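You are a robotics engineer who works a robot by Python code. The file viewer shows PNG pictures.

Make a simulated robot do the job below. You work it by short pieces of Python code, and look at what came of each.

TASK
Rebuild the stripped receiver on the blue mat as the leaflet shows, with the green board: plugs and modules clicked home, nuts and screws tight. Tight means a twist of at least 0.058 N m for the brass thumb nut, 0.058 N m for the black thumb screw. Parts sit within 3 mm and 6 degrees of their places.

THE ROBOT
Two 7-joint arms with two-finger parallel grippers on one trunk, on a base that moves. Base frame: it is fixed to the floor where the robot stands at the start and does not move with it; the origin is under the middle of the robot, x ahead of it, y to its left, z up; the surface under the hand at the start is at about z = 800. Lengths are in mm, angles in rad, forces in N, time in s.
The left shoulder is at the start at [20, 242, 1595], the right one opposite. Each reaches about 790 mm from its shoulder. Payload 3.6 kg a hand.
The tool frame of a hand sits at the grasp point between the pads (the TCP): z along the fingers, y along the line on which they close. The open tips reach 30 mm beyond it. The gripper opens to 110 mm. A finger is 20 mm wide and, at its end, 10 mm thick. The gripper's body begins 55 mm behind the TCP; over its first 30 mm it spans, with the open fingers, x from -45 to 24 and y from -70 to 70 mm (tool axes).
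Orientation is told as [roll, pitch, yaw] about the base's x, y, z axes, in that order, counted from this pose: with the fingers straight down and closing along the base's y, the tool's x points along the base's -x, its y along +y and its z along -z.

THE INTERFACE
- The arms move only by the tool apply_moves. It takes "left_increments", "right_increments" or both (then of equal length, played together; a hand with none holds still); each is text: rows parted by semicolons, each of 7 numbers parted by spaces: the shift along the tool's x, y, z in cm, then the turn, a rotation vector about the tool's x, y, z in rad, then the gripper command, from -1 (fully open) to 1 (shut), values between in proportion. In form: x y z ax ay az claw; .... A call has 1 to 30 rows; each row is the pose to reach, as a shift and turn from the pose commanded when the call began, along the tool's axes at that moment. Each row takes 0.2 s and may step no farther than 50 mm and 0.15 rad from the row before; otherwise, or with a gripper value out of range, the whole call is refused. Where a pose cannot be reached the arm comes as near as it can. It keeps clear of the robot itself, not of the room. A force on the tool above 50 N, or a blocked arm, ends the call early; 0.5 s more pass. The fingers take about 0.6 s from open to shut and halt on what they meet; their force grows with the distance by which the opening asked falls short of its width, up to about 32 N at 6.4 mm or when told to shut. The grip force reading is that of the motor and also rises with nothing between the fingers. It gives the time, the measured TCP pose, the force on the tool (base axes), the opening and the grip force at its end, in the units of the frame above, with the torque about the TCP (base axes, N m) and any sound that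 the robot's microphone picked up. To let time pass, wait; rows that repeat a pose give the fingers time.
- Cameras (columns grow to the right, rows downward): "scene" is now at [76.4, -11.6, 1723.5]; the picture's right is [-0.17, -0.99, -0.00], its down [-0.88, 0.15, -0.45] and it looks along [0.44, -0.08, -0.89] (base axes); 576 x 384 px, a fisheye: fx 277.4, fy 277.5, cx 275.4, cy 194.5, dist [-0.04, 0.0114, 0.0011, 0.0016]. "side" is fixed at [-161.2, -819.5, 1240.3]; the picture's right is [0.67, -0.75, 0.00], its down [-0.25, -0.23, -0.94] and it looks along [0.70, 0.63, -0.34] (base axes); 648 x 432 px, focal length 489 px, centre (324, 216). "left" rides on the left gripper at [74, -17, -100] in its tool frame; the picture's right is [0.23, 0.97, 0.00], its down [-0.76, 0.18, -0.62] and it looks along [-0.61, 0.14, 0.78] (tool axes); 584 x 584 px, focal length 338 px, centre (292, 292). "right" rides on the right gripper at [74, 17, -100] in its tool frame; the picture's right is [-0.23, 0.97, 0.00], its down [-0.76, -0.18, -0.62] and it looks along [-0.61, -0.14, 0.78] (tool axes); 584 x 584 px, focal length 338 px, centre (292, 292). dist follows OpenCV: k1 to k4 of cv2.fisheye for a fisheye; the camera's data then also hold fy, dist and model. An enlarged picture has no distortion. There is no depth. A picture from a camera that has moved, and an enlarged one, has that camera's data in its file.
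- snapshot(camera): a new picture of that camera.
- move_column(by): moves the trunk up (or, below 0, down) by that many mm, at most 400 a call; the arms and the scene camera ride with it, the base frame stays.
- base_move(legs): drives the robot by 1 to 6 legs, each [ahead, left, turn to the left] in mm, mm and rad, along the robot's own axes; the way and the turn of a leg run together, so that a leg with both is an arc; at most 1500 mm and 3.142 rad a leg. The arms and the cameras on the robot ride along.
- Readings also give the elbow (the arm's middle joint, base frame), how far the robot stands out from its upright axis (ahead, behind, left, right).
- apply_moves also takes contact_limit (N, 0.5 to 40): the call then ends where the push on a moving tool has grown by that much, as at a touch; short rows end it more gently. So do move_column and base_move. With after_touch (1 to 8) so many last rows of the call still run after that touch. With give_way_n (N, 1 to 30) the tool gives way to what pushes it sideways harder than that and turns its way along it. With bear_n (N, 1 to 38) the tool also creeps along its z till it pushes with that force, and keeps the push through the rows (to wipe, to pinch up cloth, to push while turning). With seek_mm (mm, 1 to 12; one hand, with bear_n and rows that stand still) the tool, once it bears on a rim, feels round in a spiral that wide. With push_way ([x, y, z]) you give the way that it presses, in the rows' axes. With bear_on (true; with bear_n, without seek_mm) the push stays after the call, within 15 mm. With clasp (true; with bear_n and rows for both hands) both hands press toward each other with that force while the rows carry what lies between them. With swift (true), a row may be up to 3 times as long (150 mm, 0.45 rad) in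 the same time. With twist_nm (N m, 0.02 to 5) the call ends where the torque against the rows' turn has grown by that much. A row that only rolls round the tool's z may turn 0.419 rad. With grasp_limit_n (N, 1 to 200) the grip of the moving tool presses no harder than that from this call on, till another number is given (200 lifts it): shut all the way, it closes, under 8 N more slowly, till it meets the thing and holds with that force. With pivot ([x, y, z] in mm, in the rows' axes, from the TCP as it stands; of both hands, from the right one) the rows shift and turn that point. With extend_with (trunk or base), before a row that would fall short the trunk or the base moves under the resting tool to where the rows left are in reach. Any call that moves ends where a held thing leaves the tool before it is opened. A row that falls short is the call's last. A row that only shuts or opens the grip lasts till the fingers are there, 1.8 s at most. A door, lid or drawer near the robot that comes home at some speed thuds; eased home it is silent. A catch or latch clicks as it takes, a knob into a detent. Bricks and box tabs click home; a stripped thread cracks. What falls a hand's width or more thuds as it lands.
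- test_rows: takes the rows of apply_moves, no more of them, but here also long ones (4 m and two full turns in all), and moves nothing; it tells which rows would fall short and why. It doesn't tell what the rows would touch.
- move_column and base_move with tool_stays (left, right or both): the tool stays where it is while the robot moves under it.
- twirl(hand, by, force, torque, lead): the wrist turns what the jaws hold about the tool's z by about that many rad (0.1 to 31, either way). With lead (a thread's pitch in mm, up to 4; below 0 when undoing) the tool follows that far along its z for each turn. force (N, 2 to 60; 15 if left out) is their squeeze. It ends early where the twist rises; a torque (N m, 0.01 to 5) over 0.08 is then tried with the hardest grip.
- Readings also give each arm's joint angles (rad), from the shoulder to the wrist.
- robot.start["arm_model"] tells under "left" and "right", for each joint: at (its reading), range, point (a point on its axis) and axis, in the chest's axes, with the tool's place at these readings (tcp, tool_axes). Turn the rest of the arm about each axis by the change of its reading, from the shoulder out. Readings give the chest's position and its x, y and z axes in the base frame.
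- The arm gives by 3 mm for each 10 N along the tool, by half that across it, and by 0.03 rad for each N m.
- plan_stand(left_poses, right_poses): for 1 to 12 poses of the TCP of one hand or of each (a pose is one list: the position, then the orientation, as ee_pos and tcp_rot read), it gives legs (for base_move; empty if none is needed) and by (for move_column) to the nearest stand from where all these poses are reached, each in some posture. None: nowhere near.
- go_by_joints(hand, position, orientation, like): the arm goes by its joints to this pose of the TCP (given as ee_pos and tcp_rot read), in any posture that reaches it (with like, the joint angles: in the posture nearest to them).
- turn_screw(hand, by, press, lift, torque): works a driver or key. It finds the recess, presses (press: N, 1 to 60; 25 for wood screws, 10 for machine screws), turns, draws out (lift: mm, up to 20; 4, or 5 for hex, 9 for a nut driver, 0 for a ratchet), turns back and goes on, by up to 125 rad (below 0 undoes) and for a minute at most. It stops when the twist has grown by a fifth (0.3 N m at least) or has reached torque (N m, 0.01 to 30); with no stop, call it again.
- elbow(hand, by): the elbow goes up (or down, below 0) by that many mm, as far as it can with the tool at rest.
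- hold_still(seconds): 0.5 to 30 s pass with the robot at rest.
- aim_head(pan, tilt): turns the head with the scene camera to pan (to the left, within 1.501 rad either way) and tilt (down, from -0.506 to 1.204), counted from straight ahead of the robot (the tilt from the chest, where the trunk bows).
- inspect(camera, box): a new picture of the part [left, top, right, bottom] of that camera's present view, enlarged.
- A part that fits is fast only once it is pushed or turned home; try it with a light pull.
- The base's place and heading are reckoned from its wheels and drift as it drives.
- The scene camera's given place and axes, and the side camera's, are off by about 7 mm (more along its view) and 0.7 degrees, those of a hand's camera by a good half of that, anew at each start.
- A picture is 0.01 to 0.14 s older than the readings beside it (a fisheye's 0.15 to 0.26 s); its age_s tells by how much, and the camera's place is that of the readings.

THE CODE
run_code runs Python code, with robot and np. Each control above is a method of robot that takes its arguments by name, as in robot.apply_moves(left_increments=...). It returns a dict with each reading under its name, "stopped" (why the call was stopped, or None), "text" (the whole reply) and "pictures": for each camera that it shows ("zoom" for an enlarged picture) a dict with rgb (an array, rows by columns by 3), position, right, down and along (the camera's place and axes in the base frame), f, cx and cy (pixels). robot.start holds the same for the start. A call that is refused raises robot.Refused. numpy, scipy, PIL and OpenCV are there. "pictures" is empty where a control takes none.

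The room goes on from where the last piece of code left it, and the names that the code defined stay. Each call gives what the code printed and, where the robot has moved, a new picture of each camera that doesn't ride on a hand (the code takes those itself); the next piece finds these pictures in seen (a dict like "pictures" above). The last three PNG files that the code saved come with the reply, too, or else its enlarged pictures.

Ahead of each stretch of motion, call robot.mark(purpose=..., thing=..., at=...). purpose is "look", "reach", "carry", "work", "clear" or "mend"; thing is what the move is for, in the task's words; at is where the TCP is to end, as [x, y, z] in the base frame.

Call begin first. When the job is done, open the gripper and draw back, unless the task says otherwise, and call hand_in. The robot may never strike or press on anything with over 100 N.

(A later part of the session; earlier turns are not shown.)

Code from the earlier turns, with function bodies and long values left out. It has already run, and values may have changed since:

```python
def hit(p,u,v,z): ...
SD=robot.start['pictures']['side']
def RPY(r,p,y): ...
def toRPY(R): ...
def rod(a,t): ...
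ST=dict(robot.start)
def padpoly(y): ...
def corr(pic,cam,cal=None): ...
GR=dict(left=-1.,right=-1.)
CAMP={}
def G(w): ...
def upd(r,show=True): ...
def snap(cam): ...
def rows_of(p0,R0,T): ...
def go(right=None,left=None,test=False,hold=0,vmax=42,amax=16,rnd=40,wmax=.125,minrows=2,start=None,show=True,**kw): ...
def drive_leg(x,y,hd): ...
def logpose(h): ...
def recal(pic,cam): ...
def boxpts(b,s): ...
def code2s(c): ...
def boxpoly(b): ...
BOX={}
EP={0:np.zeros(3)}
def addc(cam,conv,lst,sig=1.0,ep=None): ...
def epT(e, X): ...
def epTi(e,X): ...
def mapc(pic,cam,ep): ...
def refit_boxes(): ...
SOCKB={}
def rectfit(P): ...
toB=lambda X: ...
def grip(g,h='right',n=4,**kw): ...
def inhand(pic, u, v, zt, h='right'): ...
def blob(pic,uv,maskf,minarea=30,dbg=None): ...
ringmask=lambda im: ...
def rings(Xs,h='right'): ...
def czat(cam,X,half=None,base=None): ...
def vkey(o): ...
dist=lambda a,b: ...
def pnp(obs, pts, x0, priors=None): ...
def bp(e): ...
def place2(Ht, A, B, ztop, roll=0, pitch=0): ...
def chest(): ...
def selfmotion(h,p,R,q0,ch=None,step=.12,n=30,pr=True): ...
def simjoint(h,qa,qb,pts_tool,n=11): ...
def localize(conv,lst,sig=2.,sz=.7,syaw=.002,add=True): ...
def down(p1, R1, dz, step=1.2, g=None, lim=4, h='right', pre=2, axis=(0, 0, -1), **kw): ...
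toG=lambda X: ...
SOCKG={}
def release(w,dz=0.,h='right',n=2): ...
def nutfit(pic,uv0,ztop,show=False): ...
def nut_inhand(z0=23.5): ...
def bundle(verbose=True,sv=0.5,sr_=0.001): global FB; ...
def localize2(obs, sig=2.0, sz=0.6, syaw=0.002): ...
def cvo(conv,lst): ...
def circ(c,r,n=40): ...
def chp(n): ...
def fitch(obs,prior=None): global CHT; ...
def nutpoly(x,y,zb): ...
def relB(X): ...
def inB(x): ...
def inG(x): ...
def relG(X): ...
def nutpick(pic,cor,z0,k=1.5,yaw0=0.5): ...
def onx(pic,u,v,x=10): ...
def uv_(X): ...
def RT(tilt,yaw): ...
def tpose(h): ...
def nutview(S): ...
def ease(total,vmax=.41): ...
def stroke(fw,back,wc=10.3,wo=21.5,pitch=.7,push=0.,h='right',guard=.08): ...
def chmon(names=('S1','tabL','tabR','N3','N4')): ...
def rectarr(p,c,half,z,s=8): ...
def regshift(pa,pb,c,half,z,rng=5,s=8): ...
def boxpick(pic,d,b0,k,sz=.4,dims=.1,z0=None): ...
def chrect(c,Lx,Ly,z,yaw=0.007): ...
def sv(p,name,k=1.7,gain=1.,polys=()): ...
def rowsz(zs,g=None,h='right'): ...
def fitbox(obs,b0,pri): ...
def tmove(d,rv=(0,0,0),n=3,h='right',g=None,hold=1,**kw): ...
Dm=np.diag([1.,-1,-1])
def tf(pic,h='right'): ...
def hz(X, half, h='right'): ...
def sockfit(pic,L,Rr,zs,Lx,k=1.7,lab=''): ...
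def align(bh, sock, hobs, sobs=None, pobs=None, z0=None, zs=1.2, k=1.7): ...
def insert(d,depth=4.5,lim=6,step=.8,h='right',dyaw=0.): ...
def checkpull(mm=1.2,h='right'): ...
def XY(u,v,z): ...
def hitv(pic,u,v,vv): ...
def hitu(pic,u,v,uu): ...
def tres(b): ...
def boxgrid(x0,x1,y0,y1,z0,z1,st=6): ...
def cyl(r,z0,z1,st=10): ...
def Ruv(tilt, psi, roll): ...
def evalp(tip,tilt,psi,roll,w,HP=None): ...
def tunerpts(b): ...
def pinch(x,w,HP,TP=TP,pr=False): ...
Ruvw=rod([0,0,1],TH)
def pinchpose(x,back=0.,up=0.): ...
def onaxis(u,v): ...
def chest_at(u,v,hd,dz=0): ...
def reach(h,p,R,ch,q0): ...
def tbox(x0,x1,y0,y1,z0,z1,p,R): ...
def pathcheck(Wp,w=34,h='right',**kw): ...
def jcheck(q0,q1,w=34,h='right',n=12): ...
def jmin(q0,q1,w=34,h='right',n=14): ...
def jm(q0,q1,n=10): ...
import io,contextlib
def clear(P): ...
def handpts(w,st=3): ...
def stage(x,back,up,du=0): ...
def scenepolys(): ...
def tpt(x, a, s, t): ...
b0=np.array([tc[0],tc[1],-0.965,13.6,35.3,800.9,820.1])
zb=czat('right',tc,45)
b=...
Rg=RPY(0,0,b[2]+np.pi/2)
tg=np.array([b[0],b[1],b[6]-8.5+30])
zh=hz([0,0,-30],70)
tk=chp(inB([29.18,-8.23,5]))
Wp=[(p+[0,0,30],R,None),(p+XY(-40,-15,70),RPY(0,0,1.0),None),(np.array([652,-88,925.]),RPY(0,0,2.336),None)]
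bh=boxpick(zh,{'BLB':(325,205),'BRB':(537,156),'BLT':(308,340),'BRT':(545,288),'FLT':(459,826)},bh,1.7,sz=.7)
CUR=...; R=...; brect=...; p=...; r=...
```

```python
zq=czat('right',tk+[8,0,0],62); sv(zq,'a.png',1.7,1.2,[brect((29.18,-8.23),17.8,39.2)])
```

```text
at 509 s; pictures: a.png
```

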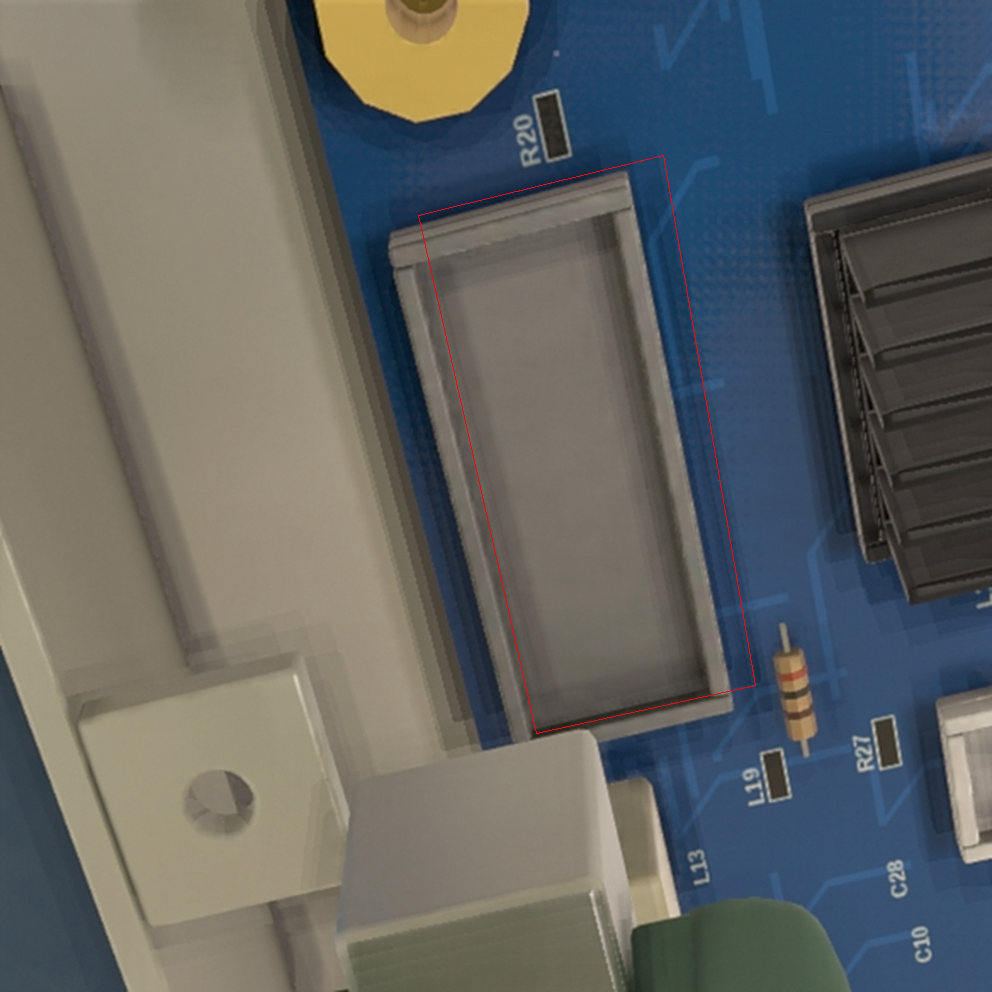

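```python
k=1.7
BR=hit(zq,388/k,248/k,820.9);FR=hit(zq,629/k,190/k,820.9);FL=hit(zq,733/k,709/k,820.9); 
c=(BR+FL)/2; ey=FL-FR; yaw=np.arctan2(-ey[0],ey[1]); print(c,yaw,np.linalg.norm(BR-FR),np.linalg.norm(ey))
Rl=rod([0,0,1],-yaw)
print('tab front edge',Rl@(hit(zq,298/k,670/k,852.4)-c),Rl@(hit(zq,346/k,830/k,852.4)-c),'hole',hit(zq,219/k,803/k,852.4),chp('tabR'))
print('sink fin corner',Rl@(hit(zq,912/k,603/k,835.8)-c))
Rk=RPY(0,0,yaw+np.pi/2-bh[2]); th=c+[0,0,40.1+5]-Rk@Dm@np.array([bh[0],bh[1],0]); print(th)
```

```text
[ 481.239 -432.468  820.9  ] -0.0452160760338738 17.65795544354694 39.04045647108127
tab front edge [18.812 -2.715 31.5  ] [18.829  8.992 31.5  ] hole [ 508.258 -428.701  852.4  ] [ 506.326 -431.094  852.477]
sink fin corner [-23.052   8.989  14.9  ]
[ 481.363 -432.783  866.   ]
at 509 s; pictures: none, as the robot has not moved
```

```python
th2=th+[-1,0,0]
r=go(right=[(th2+[-1.5,0,32],Rk,None)],vmax=20,amax=10,show=False)
r=go(right=[(th2,Rk,None)],vmax=8,amax=5,contact_limit=3)
zh=hz([8,0,-40],55); sv(zh,'a.png',1.7,1.3,boxpoly(bh)); zs_=czat('side',tk+[0,0,8],16,base=SD); sv(zs_,'b.png',1.7,1.4)
```

```text
t 512.4 stop=None
 r p[479.3, -432.6, 866.3] r[-0.002, 0.002, 1.521] F[-0.5, 0.1, -0.1] T[0.02, 0.0, -0.01] w12.7 g32.4 q[-0.7   0.85  0.11  2.24  1.17 -1.64 -0.23]
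right joints allow a turn about the tool's z of: [3.84, -2.967]
  r cam-pose [ 478.58 -430.93  865.76] [-0.004  0.001  1.52 ] err [-1.78  1.85 -0.24]
at 512 s; pictures: scene, side, a.png, b.png
```

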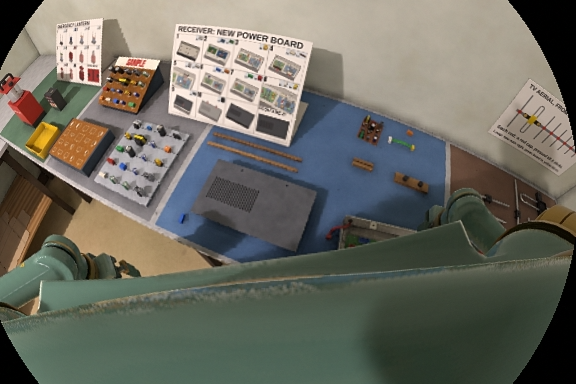

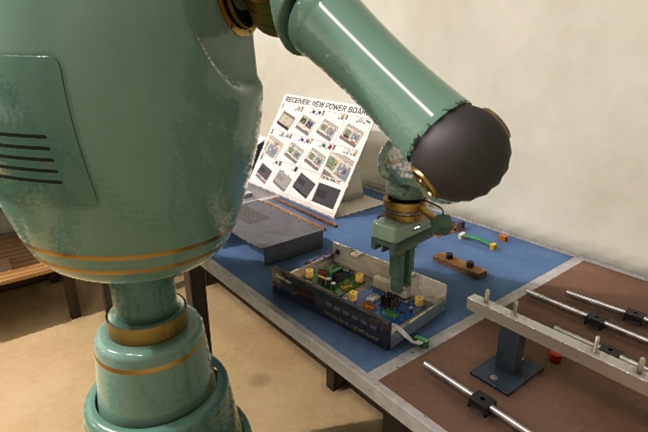

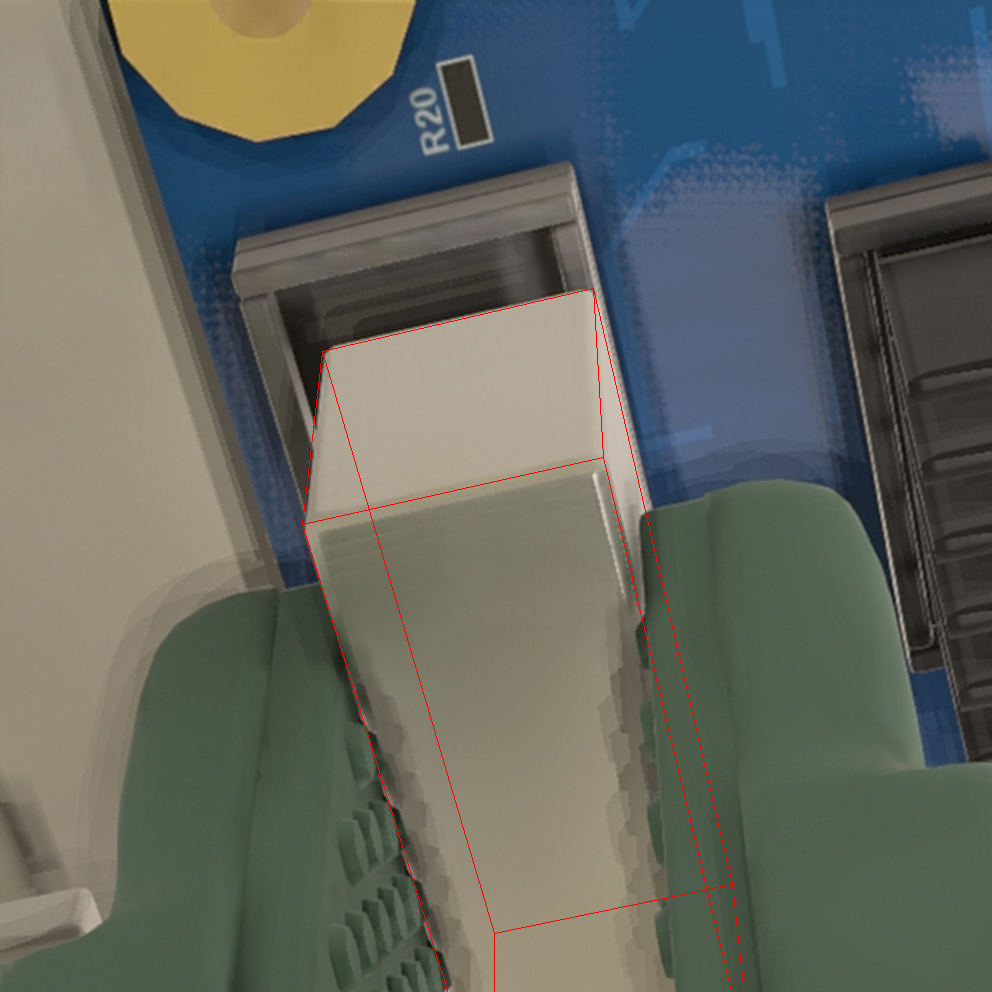

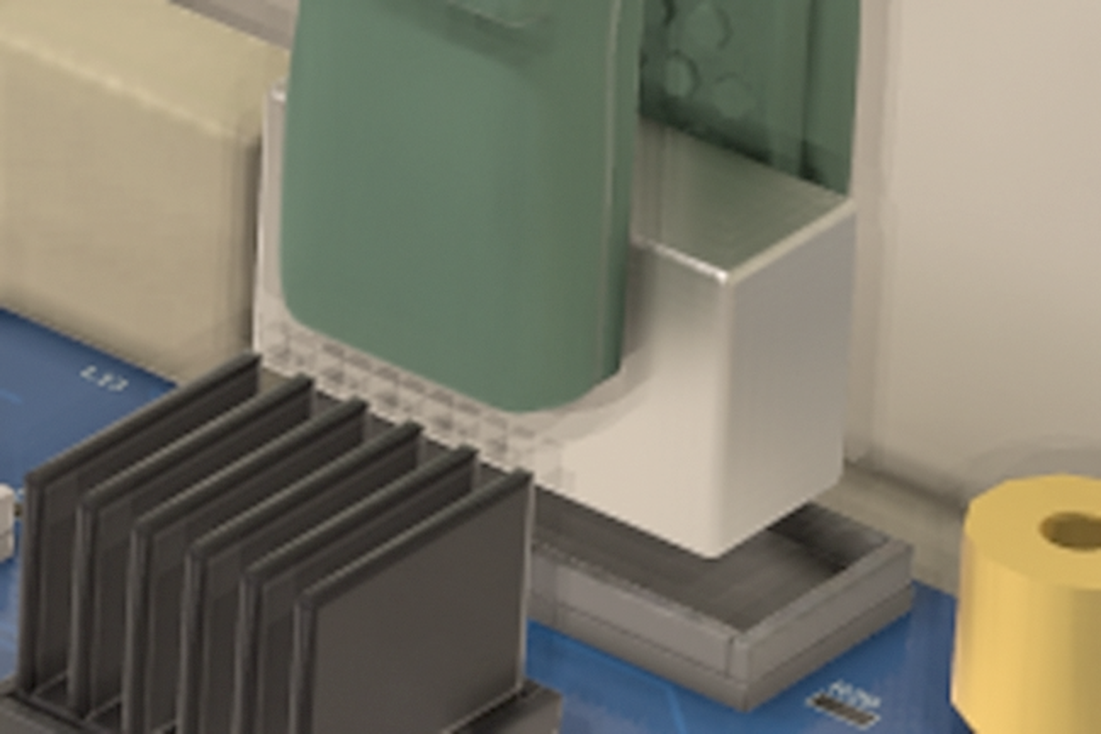

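```python
d,dy_=align(bh,(39.1,17.6,1.7),(zh,{'BLi':(273,292),'BRi':(553,226),'BLo':(231,272),'BRo':(578,192)}),(zs_,{'BRo':(745,653),'BLo':(913,547)}),{'BRB':(708,562),'BLB':(841,484)},z0=-45.2)
```

```text
socket [  1.001   2.015 -45.122  -0.003] offset H [ 1.31  2.15 -5.01] dyaw -0.007 res [ 1.3  0.5 -1.2  1.8  1.4 -1.2 -0.9 -0.8  0.9 -0.4 -0.   0.3  0.4  0.6 -1.2 -0.6  0.1]
at 512 s; pictures: none, as the robot has not moved
```

```python
r=tmove([1.3,-2.1,3.5],n=2,hold=0,contact_limit=3)
zh=hz([8,0,-40],55); sv(zh,'a.png',1.7,1.3,boxpoly(bh)); zs_=czat('side',tk+[0,0,8],16,base=SD); sv(zs_,'b.png',1.7,1.4)
```

```text
t 513.2 stop=None
 r p[480.5, -433.7, 863.5] r[-0.003, 0.001, 1.521] F[0.1, 0.7, -0.4] T[-0.01, -0.02, 0.01] w12.7 g32.6 q[-0.69  0.85  0.11  2.22  1.17 -1.63 -0.24]
right joints allow a turn about the tool's z of: [3.84, -2.967]
at 513 s; pictures: scene, side, a.png, b.png
```

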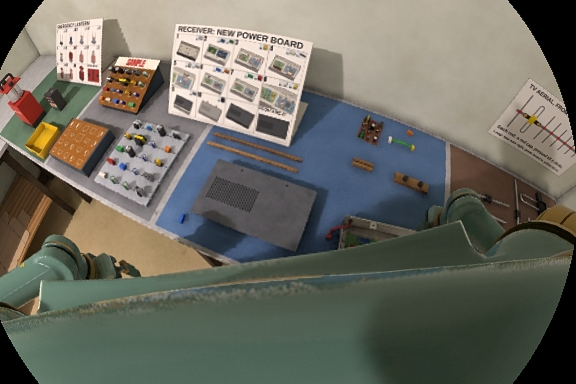

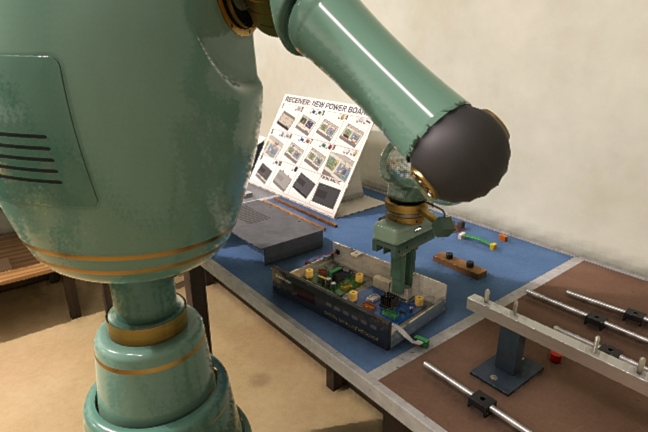

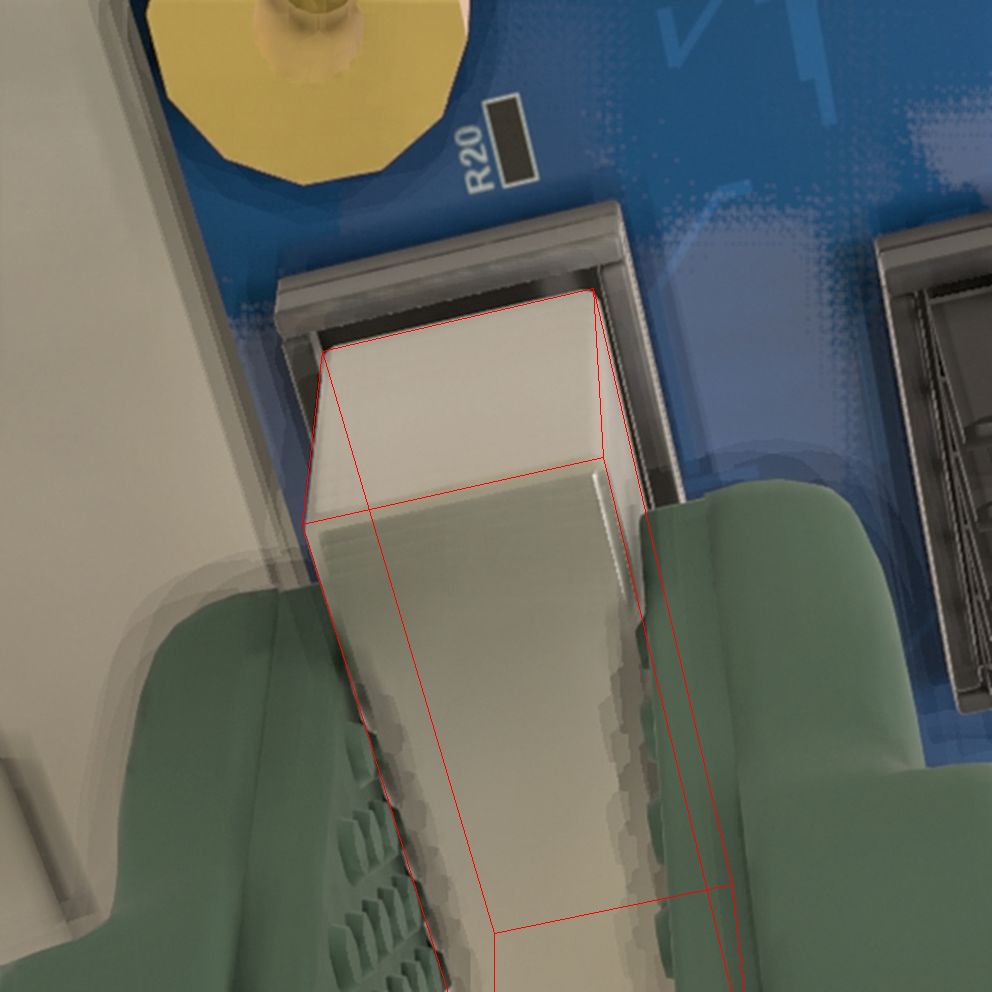

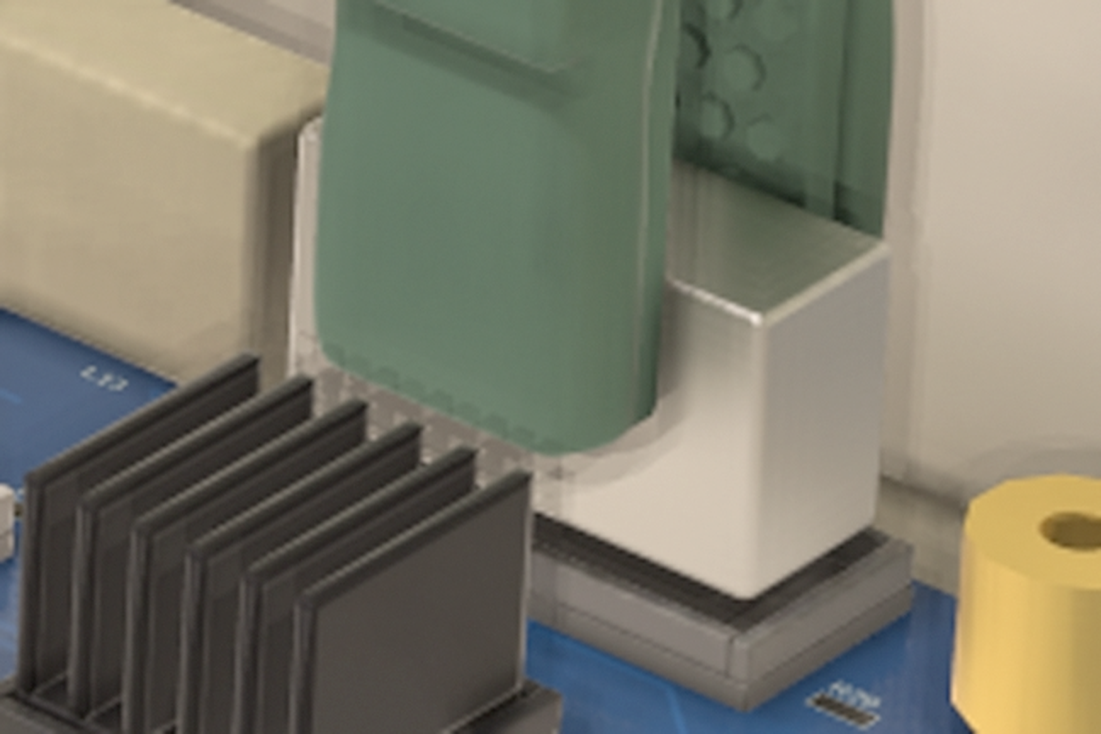

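```python
d,dy_=align(bh,(39.1,17.6,1.7),(zh,{'BLi':(316,332),'BRi':(599,266),'BLo':(274,313),'BRo':(626,232)}),(zs_,{'BRo':(745,653),'BLo':(913,547)}),{'BRB':(744,604),'BLB':(876,526)},z0=-41.7)
robot.mark(purpose='work',thing='grey tuner module',at=[float(x) for x in tpose('right')[0]-[0,0,4]])
r=insert(d,lim=8)
if 'snap' in r['text']: r=checkpull(1.5)
zs_=czat('side',tk+[0,0,8],16,base=SD); sv(zs_,'b.png',1.7,1.4)
```

```text
socket [ -0.308  -0.044 -41.869  -0.003] offset H [ 0.    0.1  -1.75] dyaw -0.007 res [ 1.3  0.8 -0.8  1.9  1.3 -1.3 -0.9 -0.7  1.2 -0.3  0.2  0.5  0.   0.5 -1.5 -0.8 -0.1]
t 515.8 stop=stopped in row 11 (right hand): the force on the tool changed by as much as was asked; the commanded pose now lies on the row's line, as far along as the tool got
 r p[479.6, -432.4, 858.6] r[-0.002, 0.001, 1.521] F[-0.7, 1.6, 0.6] T[0.07, 0.03, 0.03] w12.7 g32.5 q[-0.68  0.85  0.09  2.21  1.16 -1.62 -0.25]
right joints allow a turn about the tool's z of: [3.665, -2.967] | heard: snap | stopped in row 11 (right hand): the force on the tool changed by as much as was asked; the commanded pose now lies on the row's line, as far along as the tool got
  moved [ 0.2   0.03 -4.44]
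t 516.7 stop=None
 r p[479.6, -432.4, 858.6] r[-0.003, -0.001, 1.52] F[-0.6, 4.2, -2.2] T[0.04, 0.02, -0.01] w12.7 g32.2 q[-0.68  0.85  0.1   2.21  1.16 -1.62 -0.25]
right joints allow a turn about the tool's z of: [3.84, -2.967]
  mean force [-0.87, 3.23, -2.37]
at 517 s; pictures: scene, side, b.png
```

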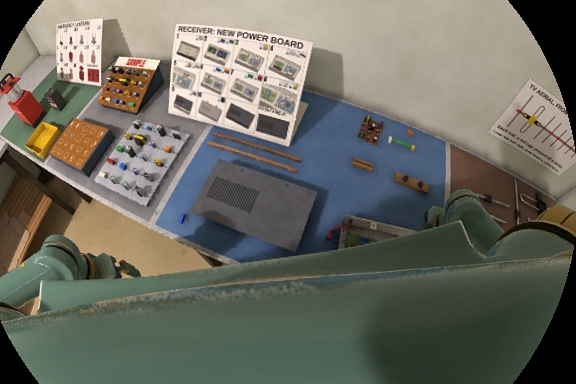

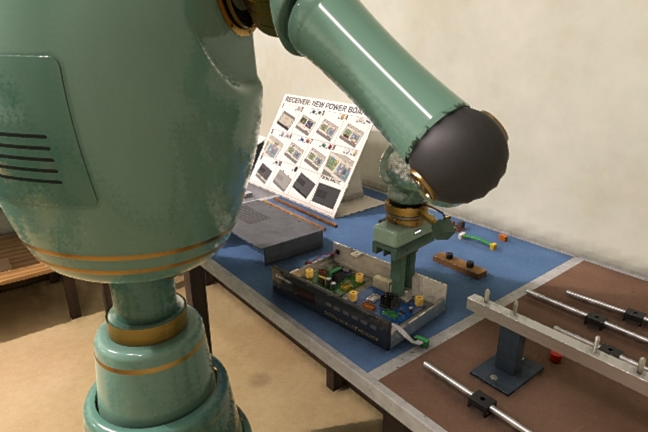

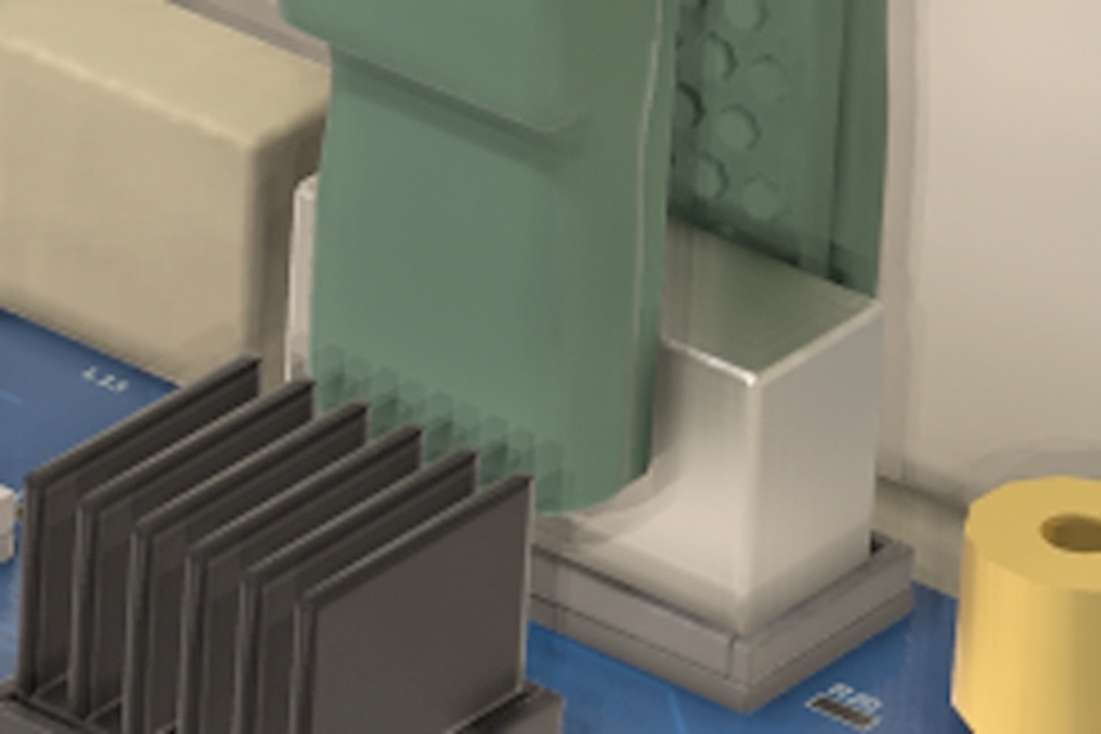

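```python
def P6(p,yaw,z=None): p=np.array(p,float); return [float(p[0]),float(p[1]),float(p[2] if z is None else z),0.,0.,float((yaw+np.pi)%(2*np.pi)-np.pi)]
SK={n:chp(inB(v_)) for n,v_ in SOCKB.items()}; SK.update({n:chp(inG(v_)) for n,v_ in SOCKG.items()}); print({n:v_.round(1) for n,v_ in SK.items()})
print(robot.plan_stand(right_poses=[P6(BOX['fuse'][:3],1.53,836),P6(BOX['fuse'][:3],1.53,900),P6(SK['fuse'],3.09,852),P6(SK['fuse'],3.09,900)])['text'])
print(robot.plan_stand(right_poses=[P6(BOX['orange'][:3],1.12,836),P6(BOX['orange'][:3],1.12,880),P6(SK['orange'],1.51,852),P6(SK['orange'],1.51,895),P6(BOX['white'][:3],0,836),P6(SK['white'],0,852),P6(SK['yellow'],0,852),P6(SK['green'],1.5,852),P6(SK['red'],0,852)])['text'])
def qmargin(p,yaw,ch,seed=(-.3,.7,0,1.8,1.2,-1.8,0)):
    R=RPY(0,0,yaw); sh=ch[0]+ch[1]@np.array([19.5,-241.3,0]); d=np.linalg.norm(np.array(p)+[0,0,190]-sh)
    if d>594: return None,d
    q,e,m,pts=reach('right',np.array(p,float),R,ch,np.array(seed,float)); 
    return (q if e<1 else None),d
def stand_report(x,y,hd,T):
    uv=Ruvw.T@np.array([x,y,0]); ch=chest_at(uv[0],uv[1],hd); out=[]
    for n,(p,yaw) in T.items():
        q,d=qmargin(p,yaw,ch); rel=rod([0,0,1],-hd)@(np.array(p)-[x,y,0])
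        out.append('%s d%.0f (%.0f,%.0f) %s'%(n,d,rel[0],rel[1],'--' if q is None else 'q1 %.2f q4 %.2f'%(q[0],q[3])))
    print((x,y,hd),'u=%.0f'%uv[0],' | '.join(out))
T1={'fuse':((455,149,860),1.53),'fsock':((*SK['fuse'][:2],880),3.09)}
for st in [(168,-149,.37),(168,-149,.65),(190,-70,.45),(190,-40,.4),(190,-90,.55)]: stand_report(*st,T1)
T2={'orange':((874,-452,850),1.12),'osock':((*SK['orange'][:2],885),1.5),'gsock':((*SK['green'][:2],885),1.5),'gplug':((400,-525,870),1.5),'rsock':((*SK['red'][:2],885),0),'white':((824,-377,850),0)}
for st in [(168,-149,.37),(200,-220,.45),(205,-250,.45),(200,-280,.5),(195,-300,.55),(210,-260,.55)]: stand_report(*st,T2)
```

```text
{'orange': array([ 419.1, -410.6,  820.9]), 'green': array([ 422.5, -451. ,  820.9]), 'sink': array([ 445.2, -433.6,  820.9]), 'white': array([ 445.1, -401.3,  820.9]), 'tuner': array([ 478.8, -433.8,  820.9]), 'red': array([ 461.8, -272.9,  820.9]), 'yellow': array([ 446.1, -342.3,  820.9]), 'fuse': array([ 483.3, -301.5,  820.9])}
legs: [[75.0, 150.0, 0.0]]
by: 0.0
legs: [[75.0, 0.0, 0.0], [0.0, 0.0, 1.047]]
by: -100.0
(168, -149, 0.37) u=190 fuse d590 (375,174) -- | fsock d309 (239,-256) q1 0.47 q4 2.26
(168, -149, 0.65) u=190 fuse d541 (409,64) -- | fsock d273 (159,-312) q1 0.08 q4 2.40
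(190, -70, 0.45) u=199 fuse d505 (334,82) -- | fsock d283 (163,-336) q1 0.04 q4 2.36
(190, -40, 0.4) u=194 fuse d488 (318,71) -- | fsock d292 (168,-355) q1 0.01 q4 2.33
(190, -90, 0.55) u=202 fuse d504 (351,65) -- | fsock d272 (139,-334) q1 -0.04 q4 2.40
(168, -149, 0.37) u=190 orange d648 (549,-538) -- | osock d268 (140,-335) q1 -0.16 q4 2.41 | gsock d281 (128,-374) -- | gplug d316 (80,-434) -- | rsock d299 (229,-222) q1 0.17 q4 2.30 | white d596 (529,-450) --
(200, -220, 0.45) u=233 orange d599 (506,-502) -- | osock d243 (114,-267) -- | gsock d246 (100,-305) -- | gplug d273 (47,-362) -- | rsock d298 (213,-162) -- | white d555 (494,-413) q1 0.61 q4 1.00
(205, -250, 0.45) u=243 orange d593 (515,-473) q1 0.84 q4 0.55 | osock d244 (123,-238) -- | gsock d242 (108,-276) -- | gplug d262 (56,-332) q1 -0.88 q4 2.44 | rsock d312 (221,-132) -- | white d553 (502,-384) q1 0.63 q4 1.01
(200, -280, 0.5) u=243 orange d589 (509,-474) q1 0.80 q4 0.62 | osock d247 (130,-220) q1 -0.10 q4 2.49 | gsock d242 (113,-257) -- | gplug d255 (58,-311) q1 -0.65 q4 2.46 | rsock d324 (233,-119) -- | white d553 (501,-384) q1 0.63 q4 1.02
(195, -300, 0.55) u=242 orange d586 (499,-484) q1 0.76 q4 0.67 | osock d249 (133,-211) q1 -0.09 q4 2.48 | gsock d242 (115,-248) -- | gplug d252 (57,-299) q1 -0.64 q4 2.47 | rsock d330 (242,-116) -- | white d551 (496,-394) q1 0.61 q4 1.03
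(210, -260, 0.55) u=250 orange d572 (466,-511) q1 0.62 q4 0.84 | osock d237 (100,-238) -- | gsock d236 (81,-274) -- | gplug d259 (23,-325) -- | rsock d301 (208,-143) -- | white d532 (462,-421) q1 0.48 q4 1.17
at 517 s; pictures: scene, side
```

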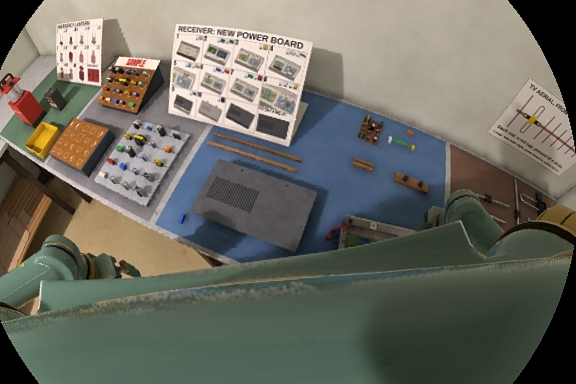

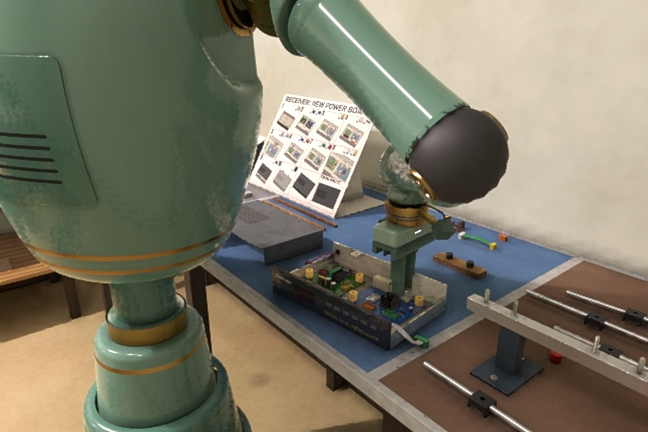

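```python
p,R=tpose('right')
robot.mark(purpose='clear',thing='grey tuner module',at=[float(p[0]),float(p[1]),915.])
r=robot.apply_moves(right_increments='0 0 0.08 0 0 0 1; 0 0.04 0.08 0 0 0 %.4f; 0 0.06 0.08 0 0 0 %.4f'%(G(16.4),G(16.4))); GR['right']=G(16.4); upd(r)
p,R=tpose('right')
r=go(right=[(p+[-0.3,0,30],R,None)],vmax=10,amax=6,contact_limit=4)
zs_=czat('side',tk+[0,0,8],22,base=SD); sv(zs_,'b.png',1.7,1.4)
if not r['stopped']:
    Wp=[(p+[0,8,50],R,None),(np.array([520,-330,915.]),RPY(0,0,1.2),G(34))]
    go(right=Wp,test=True); r=go(right=Wp,rnd=20)
    robot.mark(purpose='reach',thing='blue fuse',at=[455.,149.,836.])
    r=robot.base_move(legs=[[0,0,0.46]]); upd(r); CUR+=1; EP[CUR]=np.zeros(3); print(ST['robot x, y, heading'])
```

```text
t 517.6 stop=None
 r p[480.6, -433.6, 857.9] r[-0.003, 0.001, 1.52] F[0.8, -0.8, 0.6] T[-0.06, -0.04, 0.05] w16.9 g1.0 q[-0.69  0.85  0.1   2.21  1.16 -1.62 -0.25]
right joints allow a turn about the tool's z of: [3.665, -2.967]
t 519.3 stop=None
 r p[480.5, -433.0, 889.5] r[-0.003, -0.001, 1.518] F[0.1, -0.7, -0.3] T[0.03, -0.03, -0.01] w16.9 g0.1 q[-0.74  0.91  0.18  2.3   1.24 -1.66 -0.18]
right joints allow a turn about the tool's z of: [3.665, -4.189]
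  r cam-pose [ 481.57 -433.47  887.76] [-0.002 -0.002  1.522] err [1.48 0.77 0.08]
6 rows: every row is in reach
t 521.1 stop=None
 r p[519.6, -329.5, 916.6] r[0.001, 0.001, 1.199] F[0.7, 0.3, 0.0] T[-0.03, 0.03, 0.02] w36.5 g0.1 q[-0.14  0.87 -0.29  2.31  1.44 -2.09  0.59]
right joints allow a turn about the tool's z of: [2.443, -3.665]
  r cam-pose [ 519.81 -329.99  915.84] [-0.001 -0.002  1.2  ] err [-0.19  0.01  0.84]
t 522.8 stop=None
 r p[565.4, -151.3, 916.6] r[0.001, -0.002, 1.667] F[-0.3, 0.1, -0.2] T[0.01, 0.01, 0.01] w33.6 g0.1 q[-0.14  0.87 -0.29  2.31  1.44 -2.09  0.6 ]
[168.3, -143.9, 0.842]
at 523 s; pictures: scene, side, b.png
```

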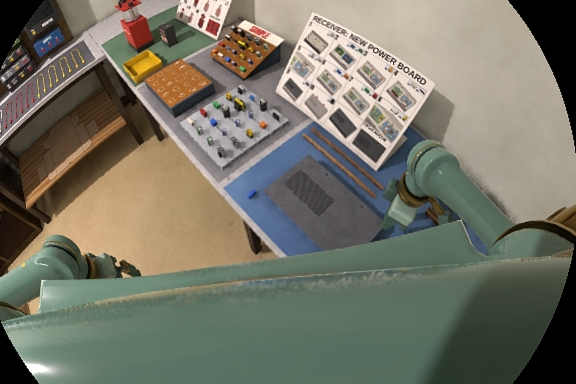

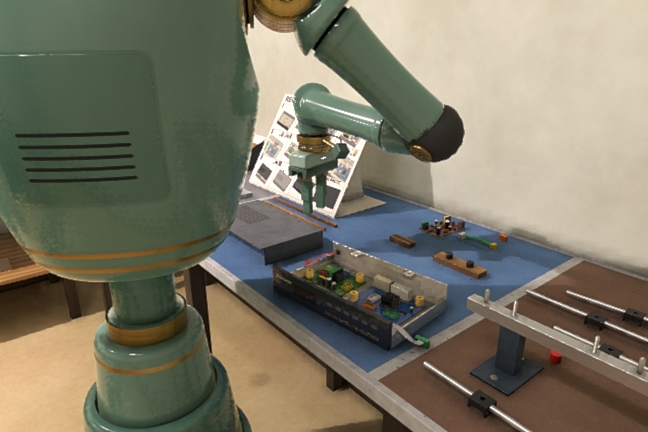

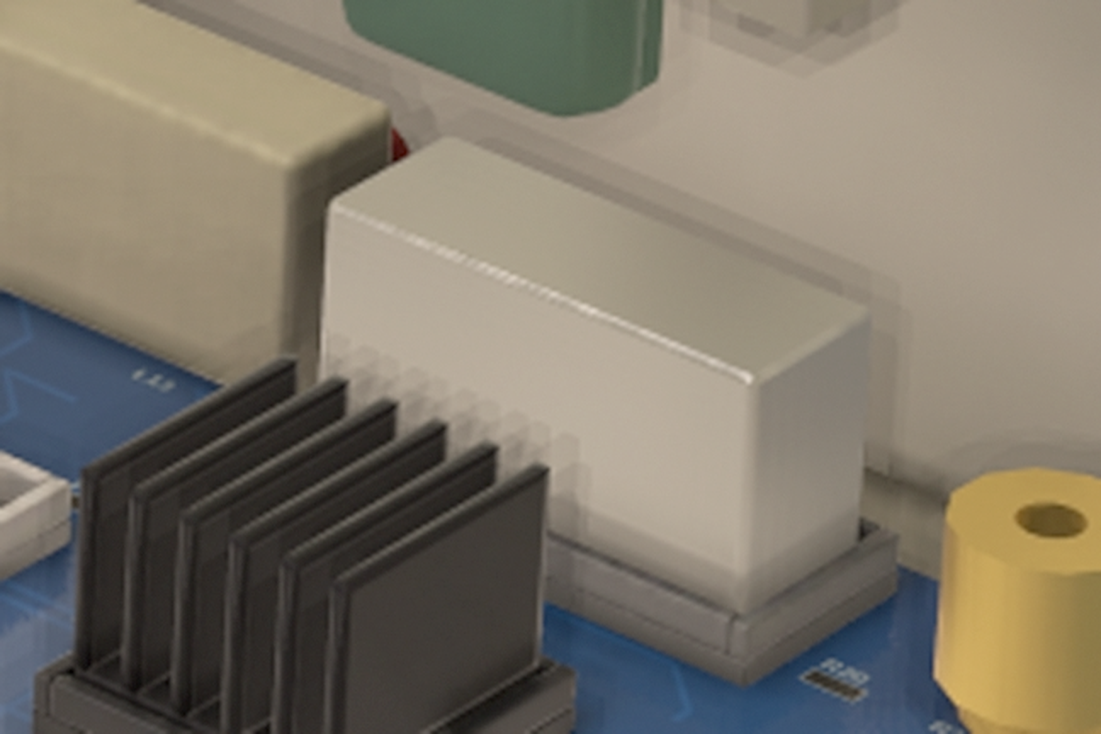

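```python
bf=np.array(BOX['fuse']); Rf=RPY(0,0,bf[2]+np.pi/2); hv=np.array([bf[0],bf[1],866.])+Rf[:,0]*3
Wp=[(np.array([500,40,915.]),Rf,None),(hv+[0,-6,34],Rf,None),(hv,Rf,None)]
go(right=Wp,test=True,rnd=25); r=go(right=Wp,rnd=25)
zf=czat('right',np.array([bf[0],bf[1],807.]),42); sv(zf,'a.png',1.7,1.3,boxpoly(bf)); sv(mapc(snap('right'),'right',CUR),'b.png',1.4)
```

```text
11 rows: every row is in reach
t 525.3 stop=None
 r p[453.6, 145.8, 865.5] r[0.001, 0.001, 1.529] F[0.2, -0.8, -0.7] T[-0.03, -0.05, 0.06] w33.6 g0.0 q[ 0.58  0.05 -0.89  1.43  1.16 -2.13  0.92]
right joints allow a turn about the tool's z of: [1.396, -4.014]
  r cam-pose [455.56 145.23 866.54] [ 0.002 -0.001  1.53 ] err [ 0.35 -0.93  0.54]
at 525 s; pictures: scene, side, a.png, b.png
```

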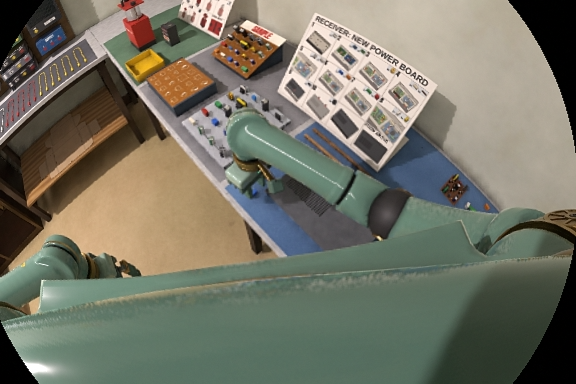

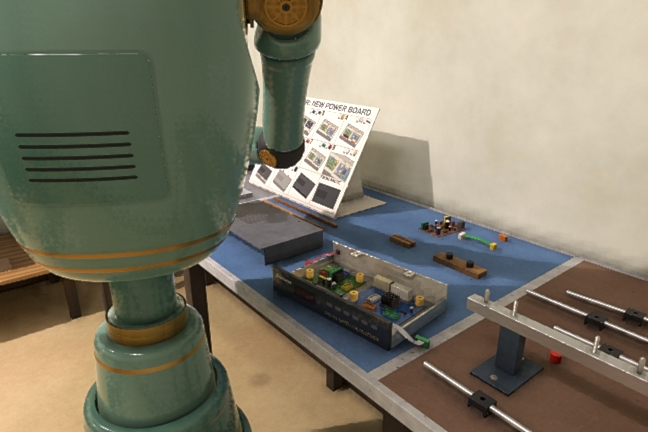

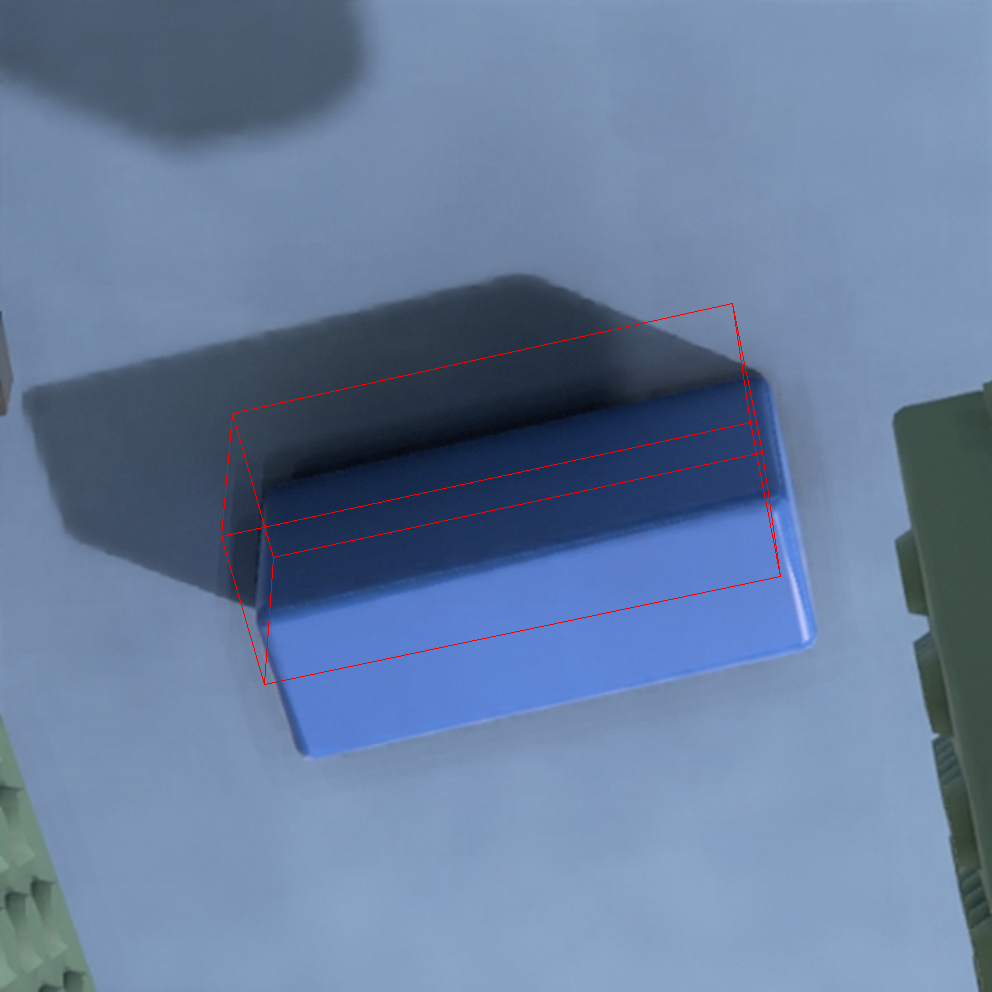

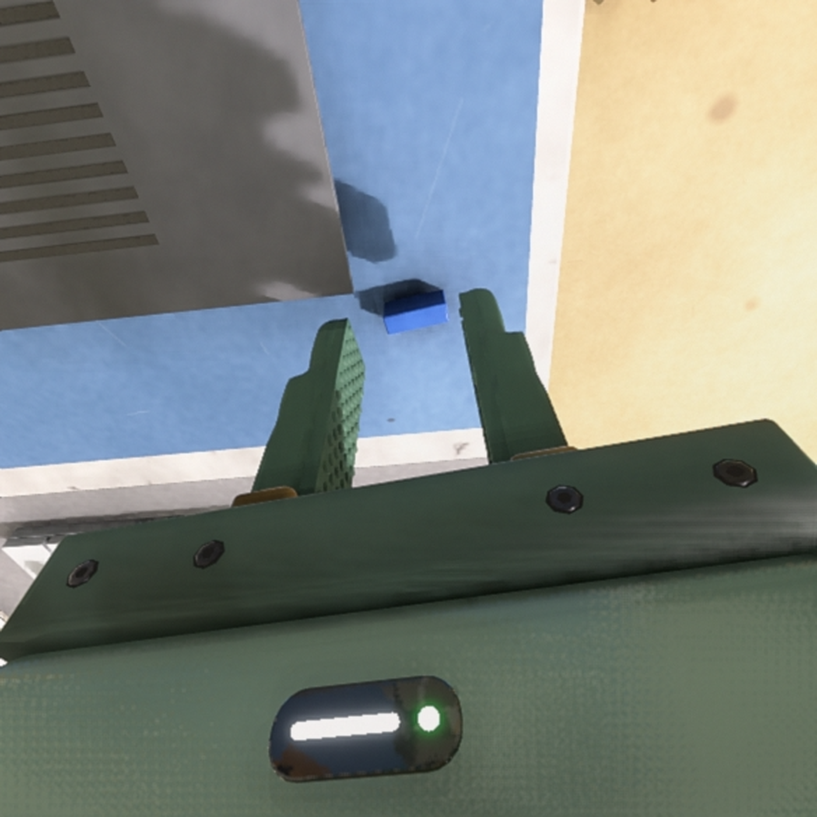

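```python
b=boxpick(zf,{'BRB':(266,487),'FRB':(766,372),'BRT':(256,618),'FRT':(787,496),'BLT':(302,760),'FLT':(818,645)},bf,1.7,sz=.6,dims=.3)
pr=mapc(CAMP['right'],'right',CUR); cc=hit(pr,353/1.4,293/1.4,841); print('cover corner',cc,rod([0,0,1],-b[2])@(cc-[b[0],b[1],0]),hit(pr,298/1.4,0,841),hit(pr,0,330/1.4,841))
Rf=RPY(0,0,b[2]+np.pi/2); tg=np.array([b[0],b[1],b[6]-7+30])+Rf[:,0]*3; print(tg)
```

```text
box [454.708 152.831  -0.03   23.522   7.385 801.379 813.721] res [-0.   0.8  0.2  0.3  0.4 -0.9 -0.5 -0.3 -0.1 -0.  -0.1  0.1  0.9  0.   0.8  0.5]
cover corner [467.29  125.183 841.   ] [ 13.395 -27.264 841.   ] [456.209  60.53  841.   ] [575.942 107.176 841.   ]
[454.619 149.832 836.721]
at 525 s; pictures: none, as the robot has not moved
```

```python
r=go(right=[(tg+[0,0,12],Rf,None),(tg,Rf,None)],vmax=14,amax=7,rnd=6,contact_limit=4)
bh=np.array([-3,0,0,b[4],b[3],-23-(b[6]-b[5]),-23]); zh=hz([-2,0,-28],55); sv(zh,'a.png',1.7,1.3,boxpoly(bh))
```

```text
t 527.1 stop=None
 r p[452.6, 149.4, 835.8] r[0.003, 0.0, 1.537] F[0.1, -0.3, 0.8] T[0.01, 0.02, 0.01] w33.6 g0.0 q[ 0.58  0.03 -0.92  1.32  1.08 -1.98  0.82]
right joints allow a turn about the tool's z of: [1.571, -4.014]
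  r cam-pose [453.79 149.57 835.47] [-0.001 -0.001  1.538] err [-0.83 -0.27 -1.25]
at 527 s; pictures: scene, side, a.png
```

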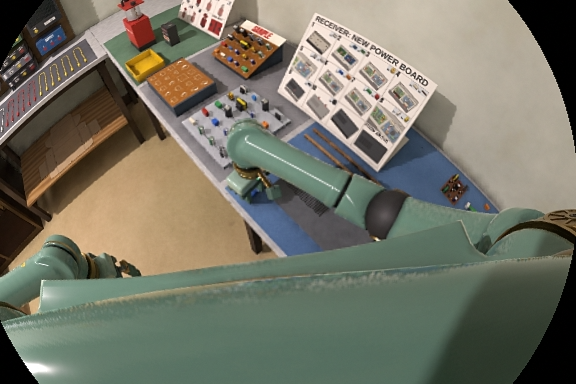

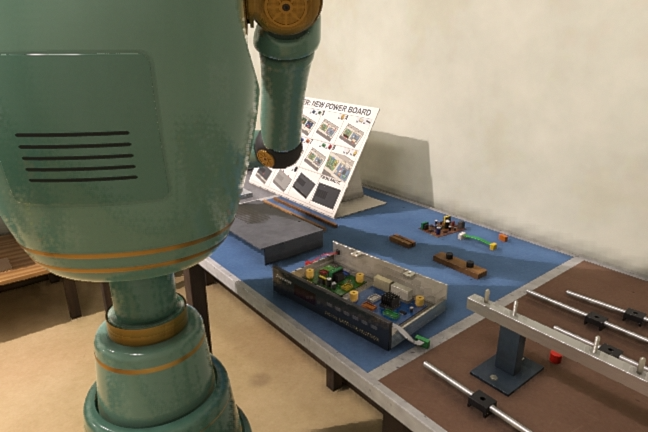

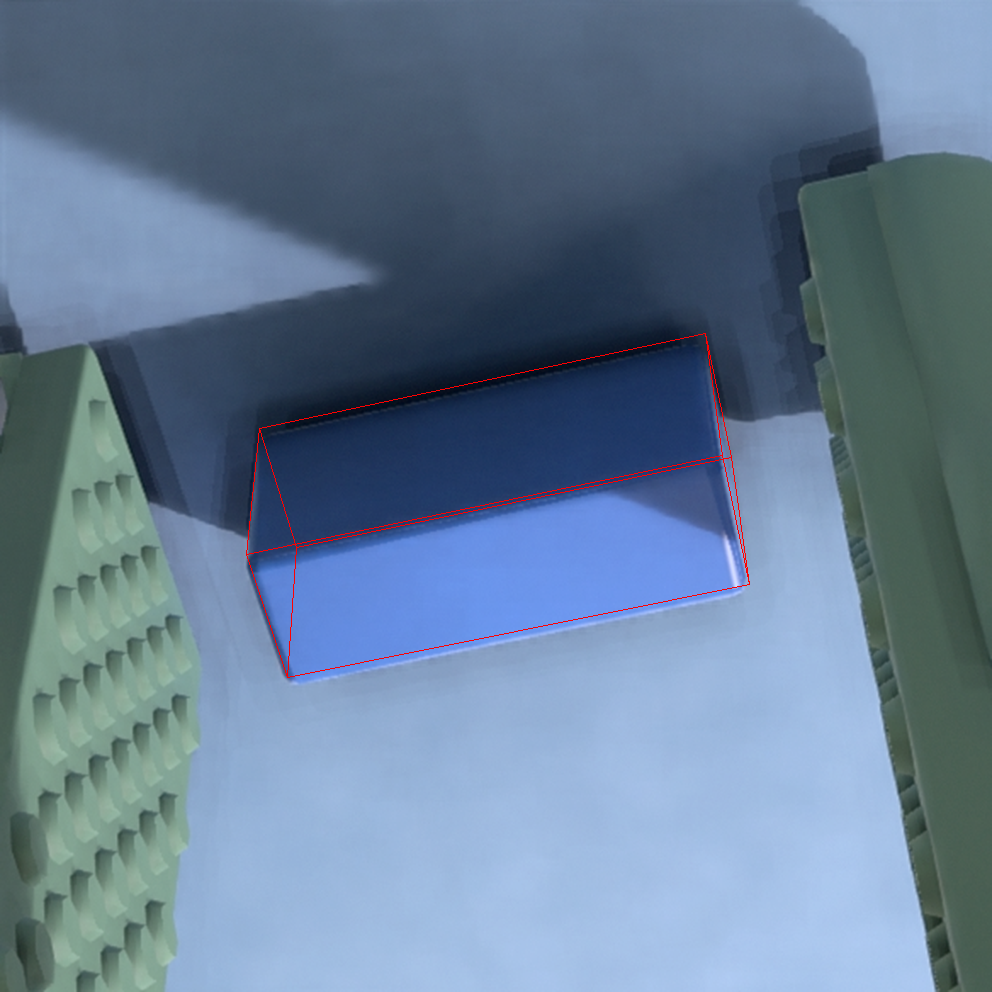

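```python
r=grip(1.,n=1)
zh=hz([-2,0,-28],55); sv(zh,'a.png',1.7,1.3,boxpoly(bh))
p,R=tpose('right'); fk_=SK['fuse']; Rk=RPY(0,0,np.pi-0.05); th=fk_+[4,2,60]
robot.mark(purpose='carry',thing='blue fuse',at=[float(x) for x in fk_+[3,0,32]])
Wp=[(p+[0,2,35],R,None),(p+[8,-15,62],R,None),(np.array([500,-120,897.]),RPY(0,0,2.5),None),(np.array([488,-235,890.]),Rk,None),(th,Rk,None)]
buf=io.StringIO()
with contextlib.redirect_stdout(buf): go(right=Wp,test=True,rnd=20)
print(buf.getvalue())
if 'every row' in buf.getvalue() and 21<ST['right_gripper_width']<24:
    r=go(right=Wp,rnd=20)
    zq=czat('right',fk_,70); sv(zq,'b.png',1.7,1.3,[brect((26.4,4.5),11.6,27.1,f=inG)]); sv(mapc(snap('right'),'right',CUR),'c.png',1.5,1.2)
```

```text
t 527.6 stop=None
 r p[452.6, 149.7, 835.4] r[0.003, 0.0, 1.537] F[-0.4, -1.8, 0.2] T[0.06, -0.04, -0.02] w22.9 g32.4 q[ 0.58  0.03 -0.92  1.31  1.08 -1.97  0.82]
right joints allow a turn about the tool's z of: [1.571, -4.014]
18 rows: every row is in reach

t 531.8 stop=None
 r p[485.2, -299.5, 883.4] r[0.003, 0.0, 3.086] F[-0.4, 0.5, 0.6] T[0.01, -0.02, -0.05] w22.9 g32.4 q[-0.52  1.53 -0.75  2.47  0.6  -1.12 -0.58]
right joints allow a turn about the tool's z of: [4.887, -2.443]
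  r cam-pose [ 486.84 -298.95  883.77] [0.    0.    3.085] err [-0.45  0.59  2.87]
at 532 s; pictures: scene, side, a.png, b.png, c.png
```

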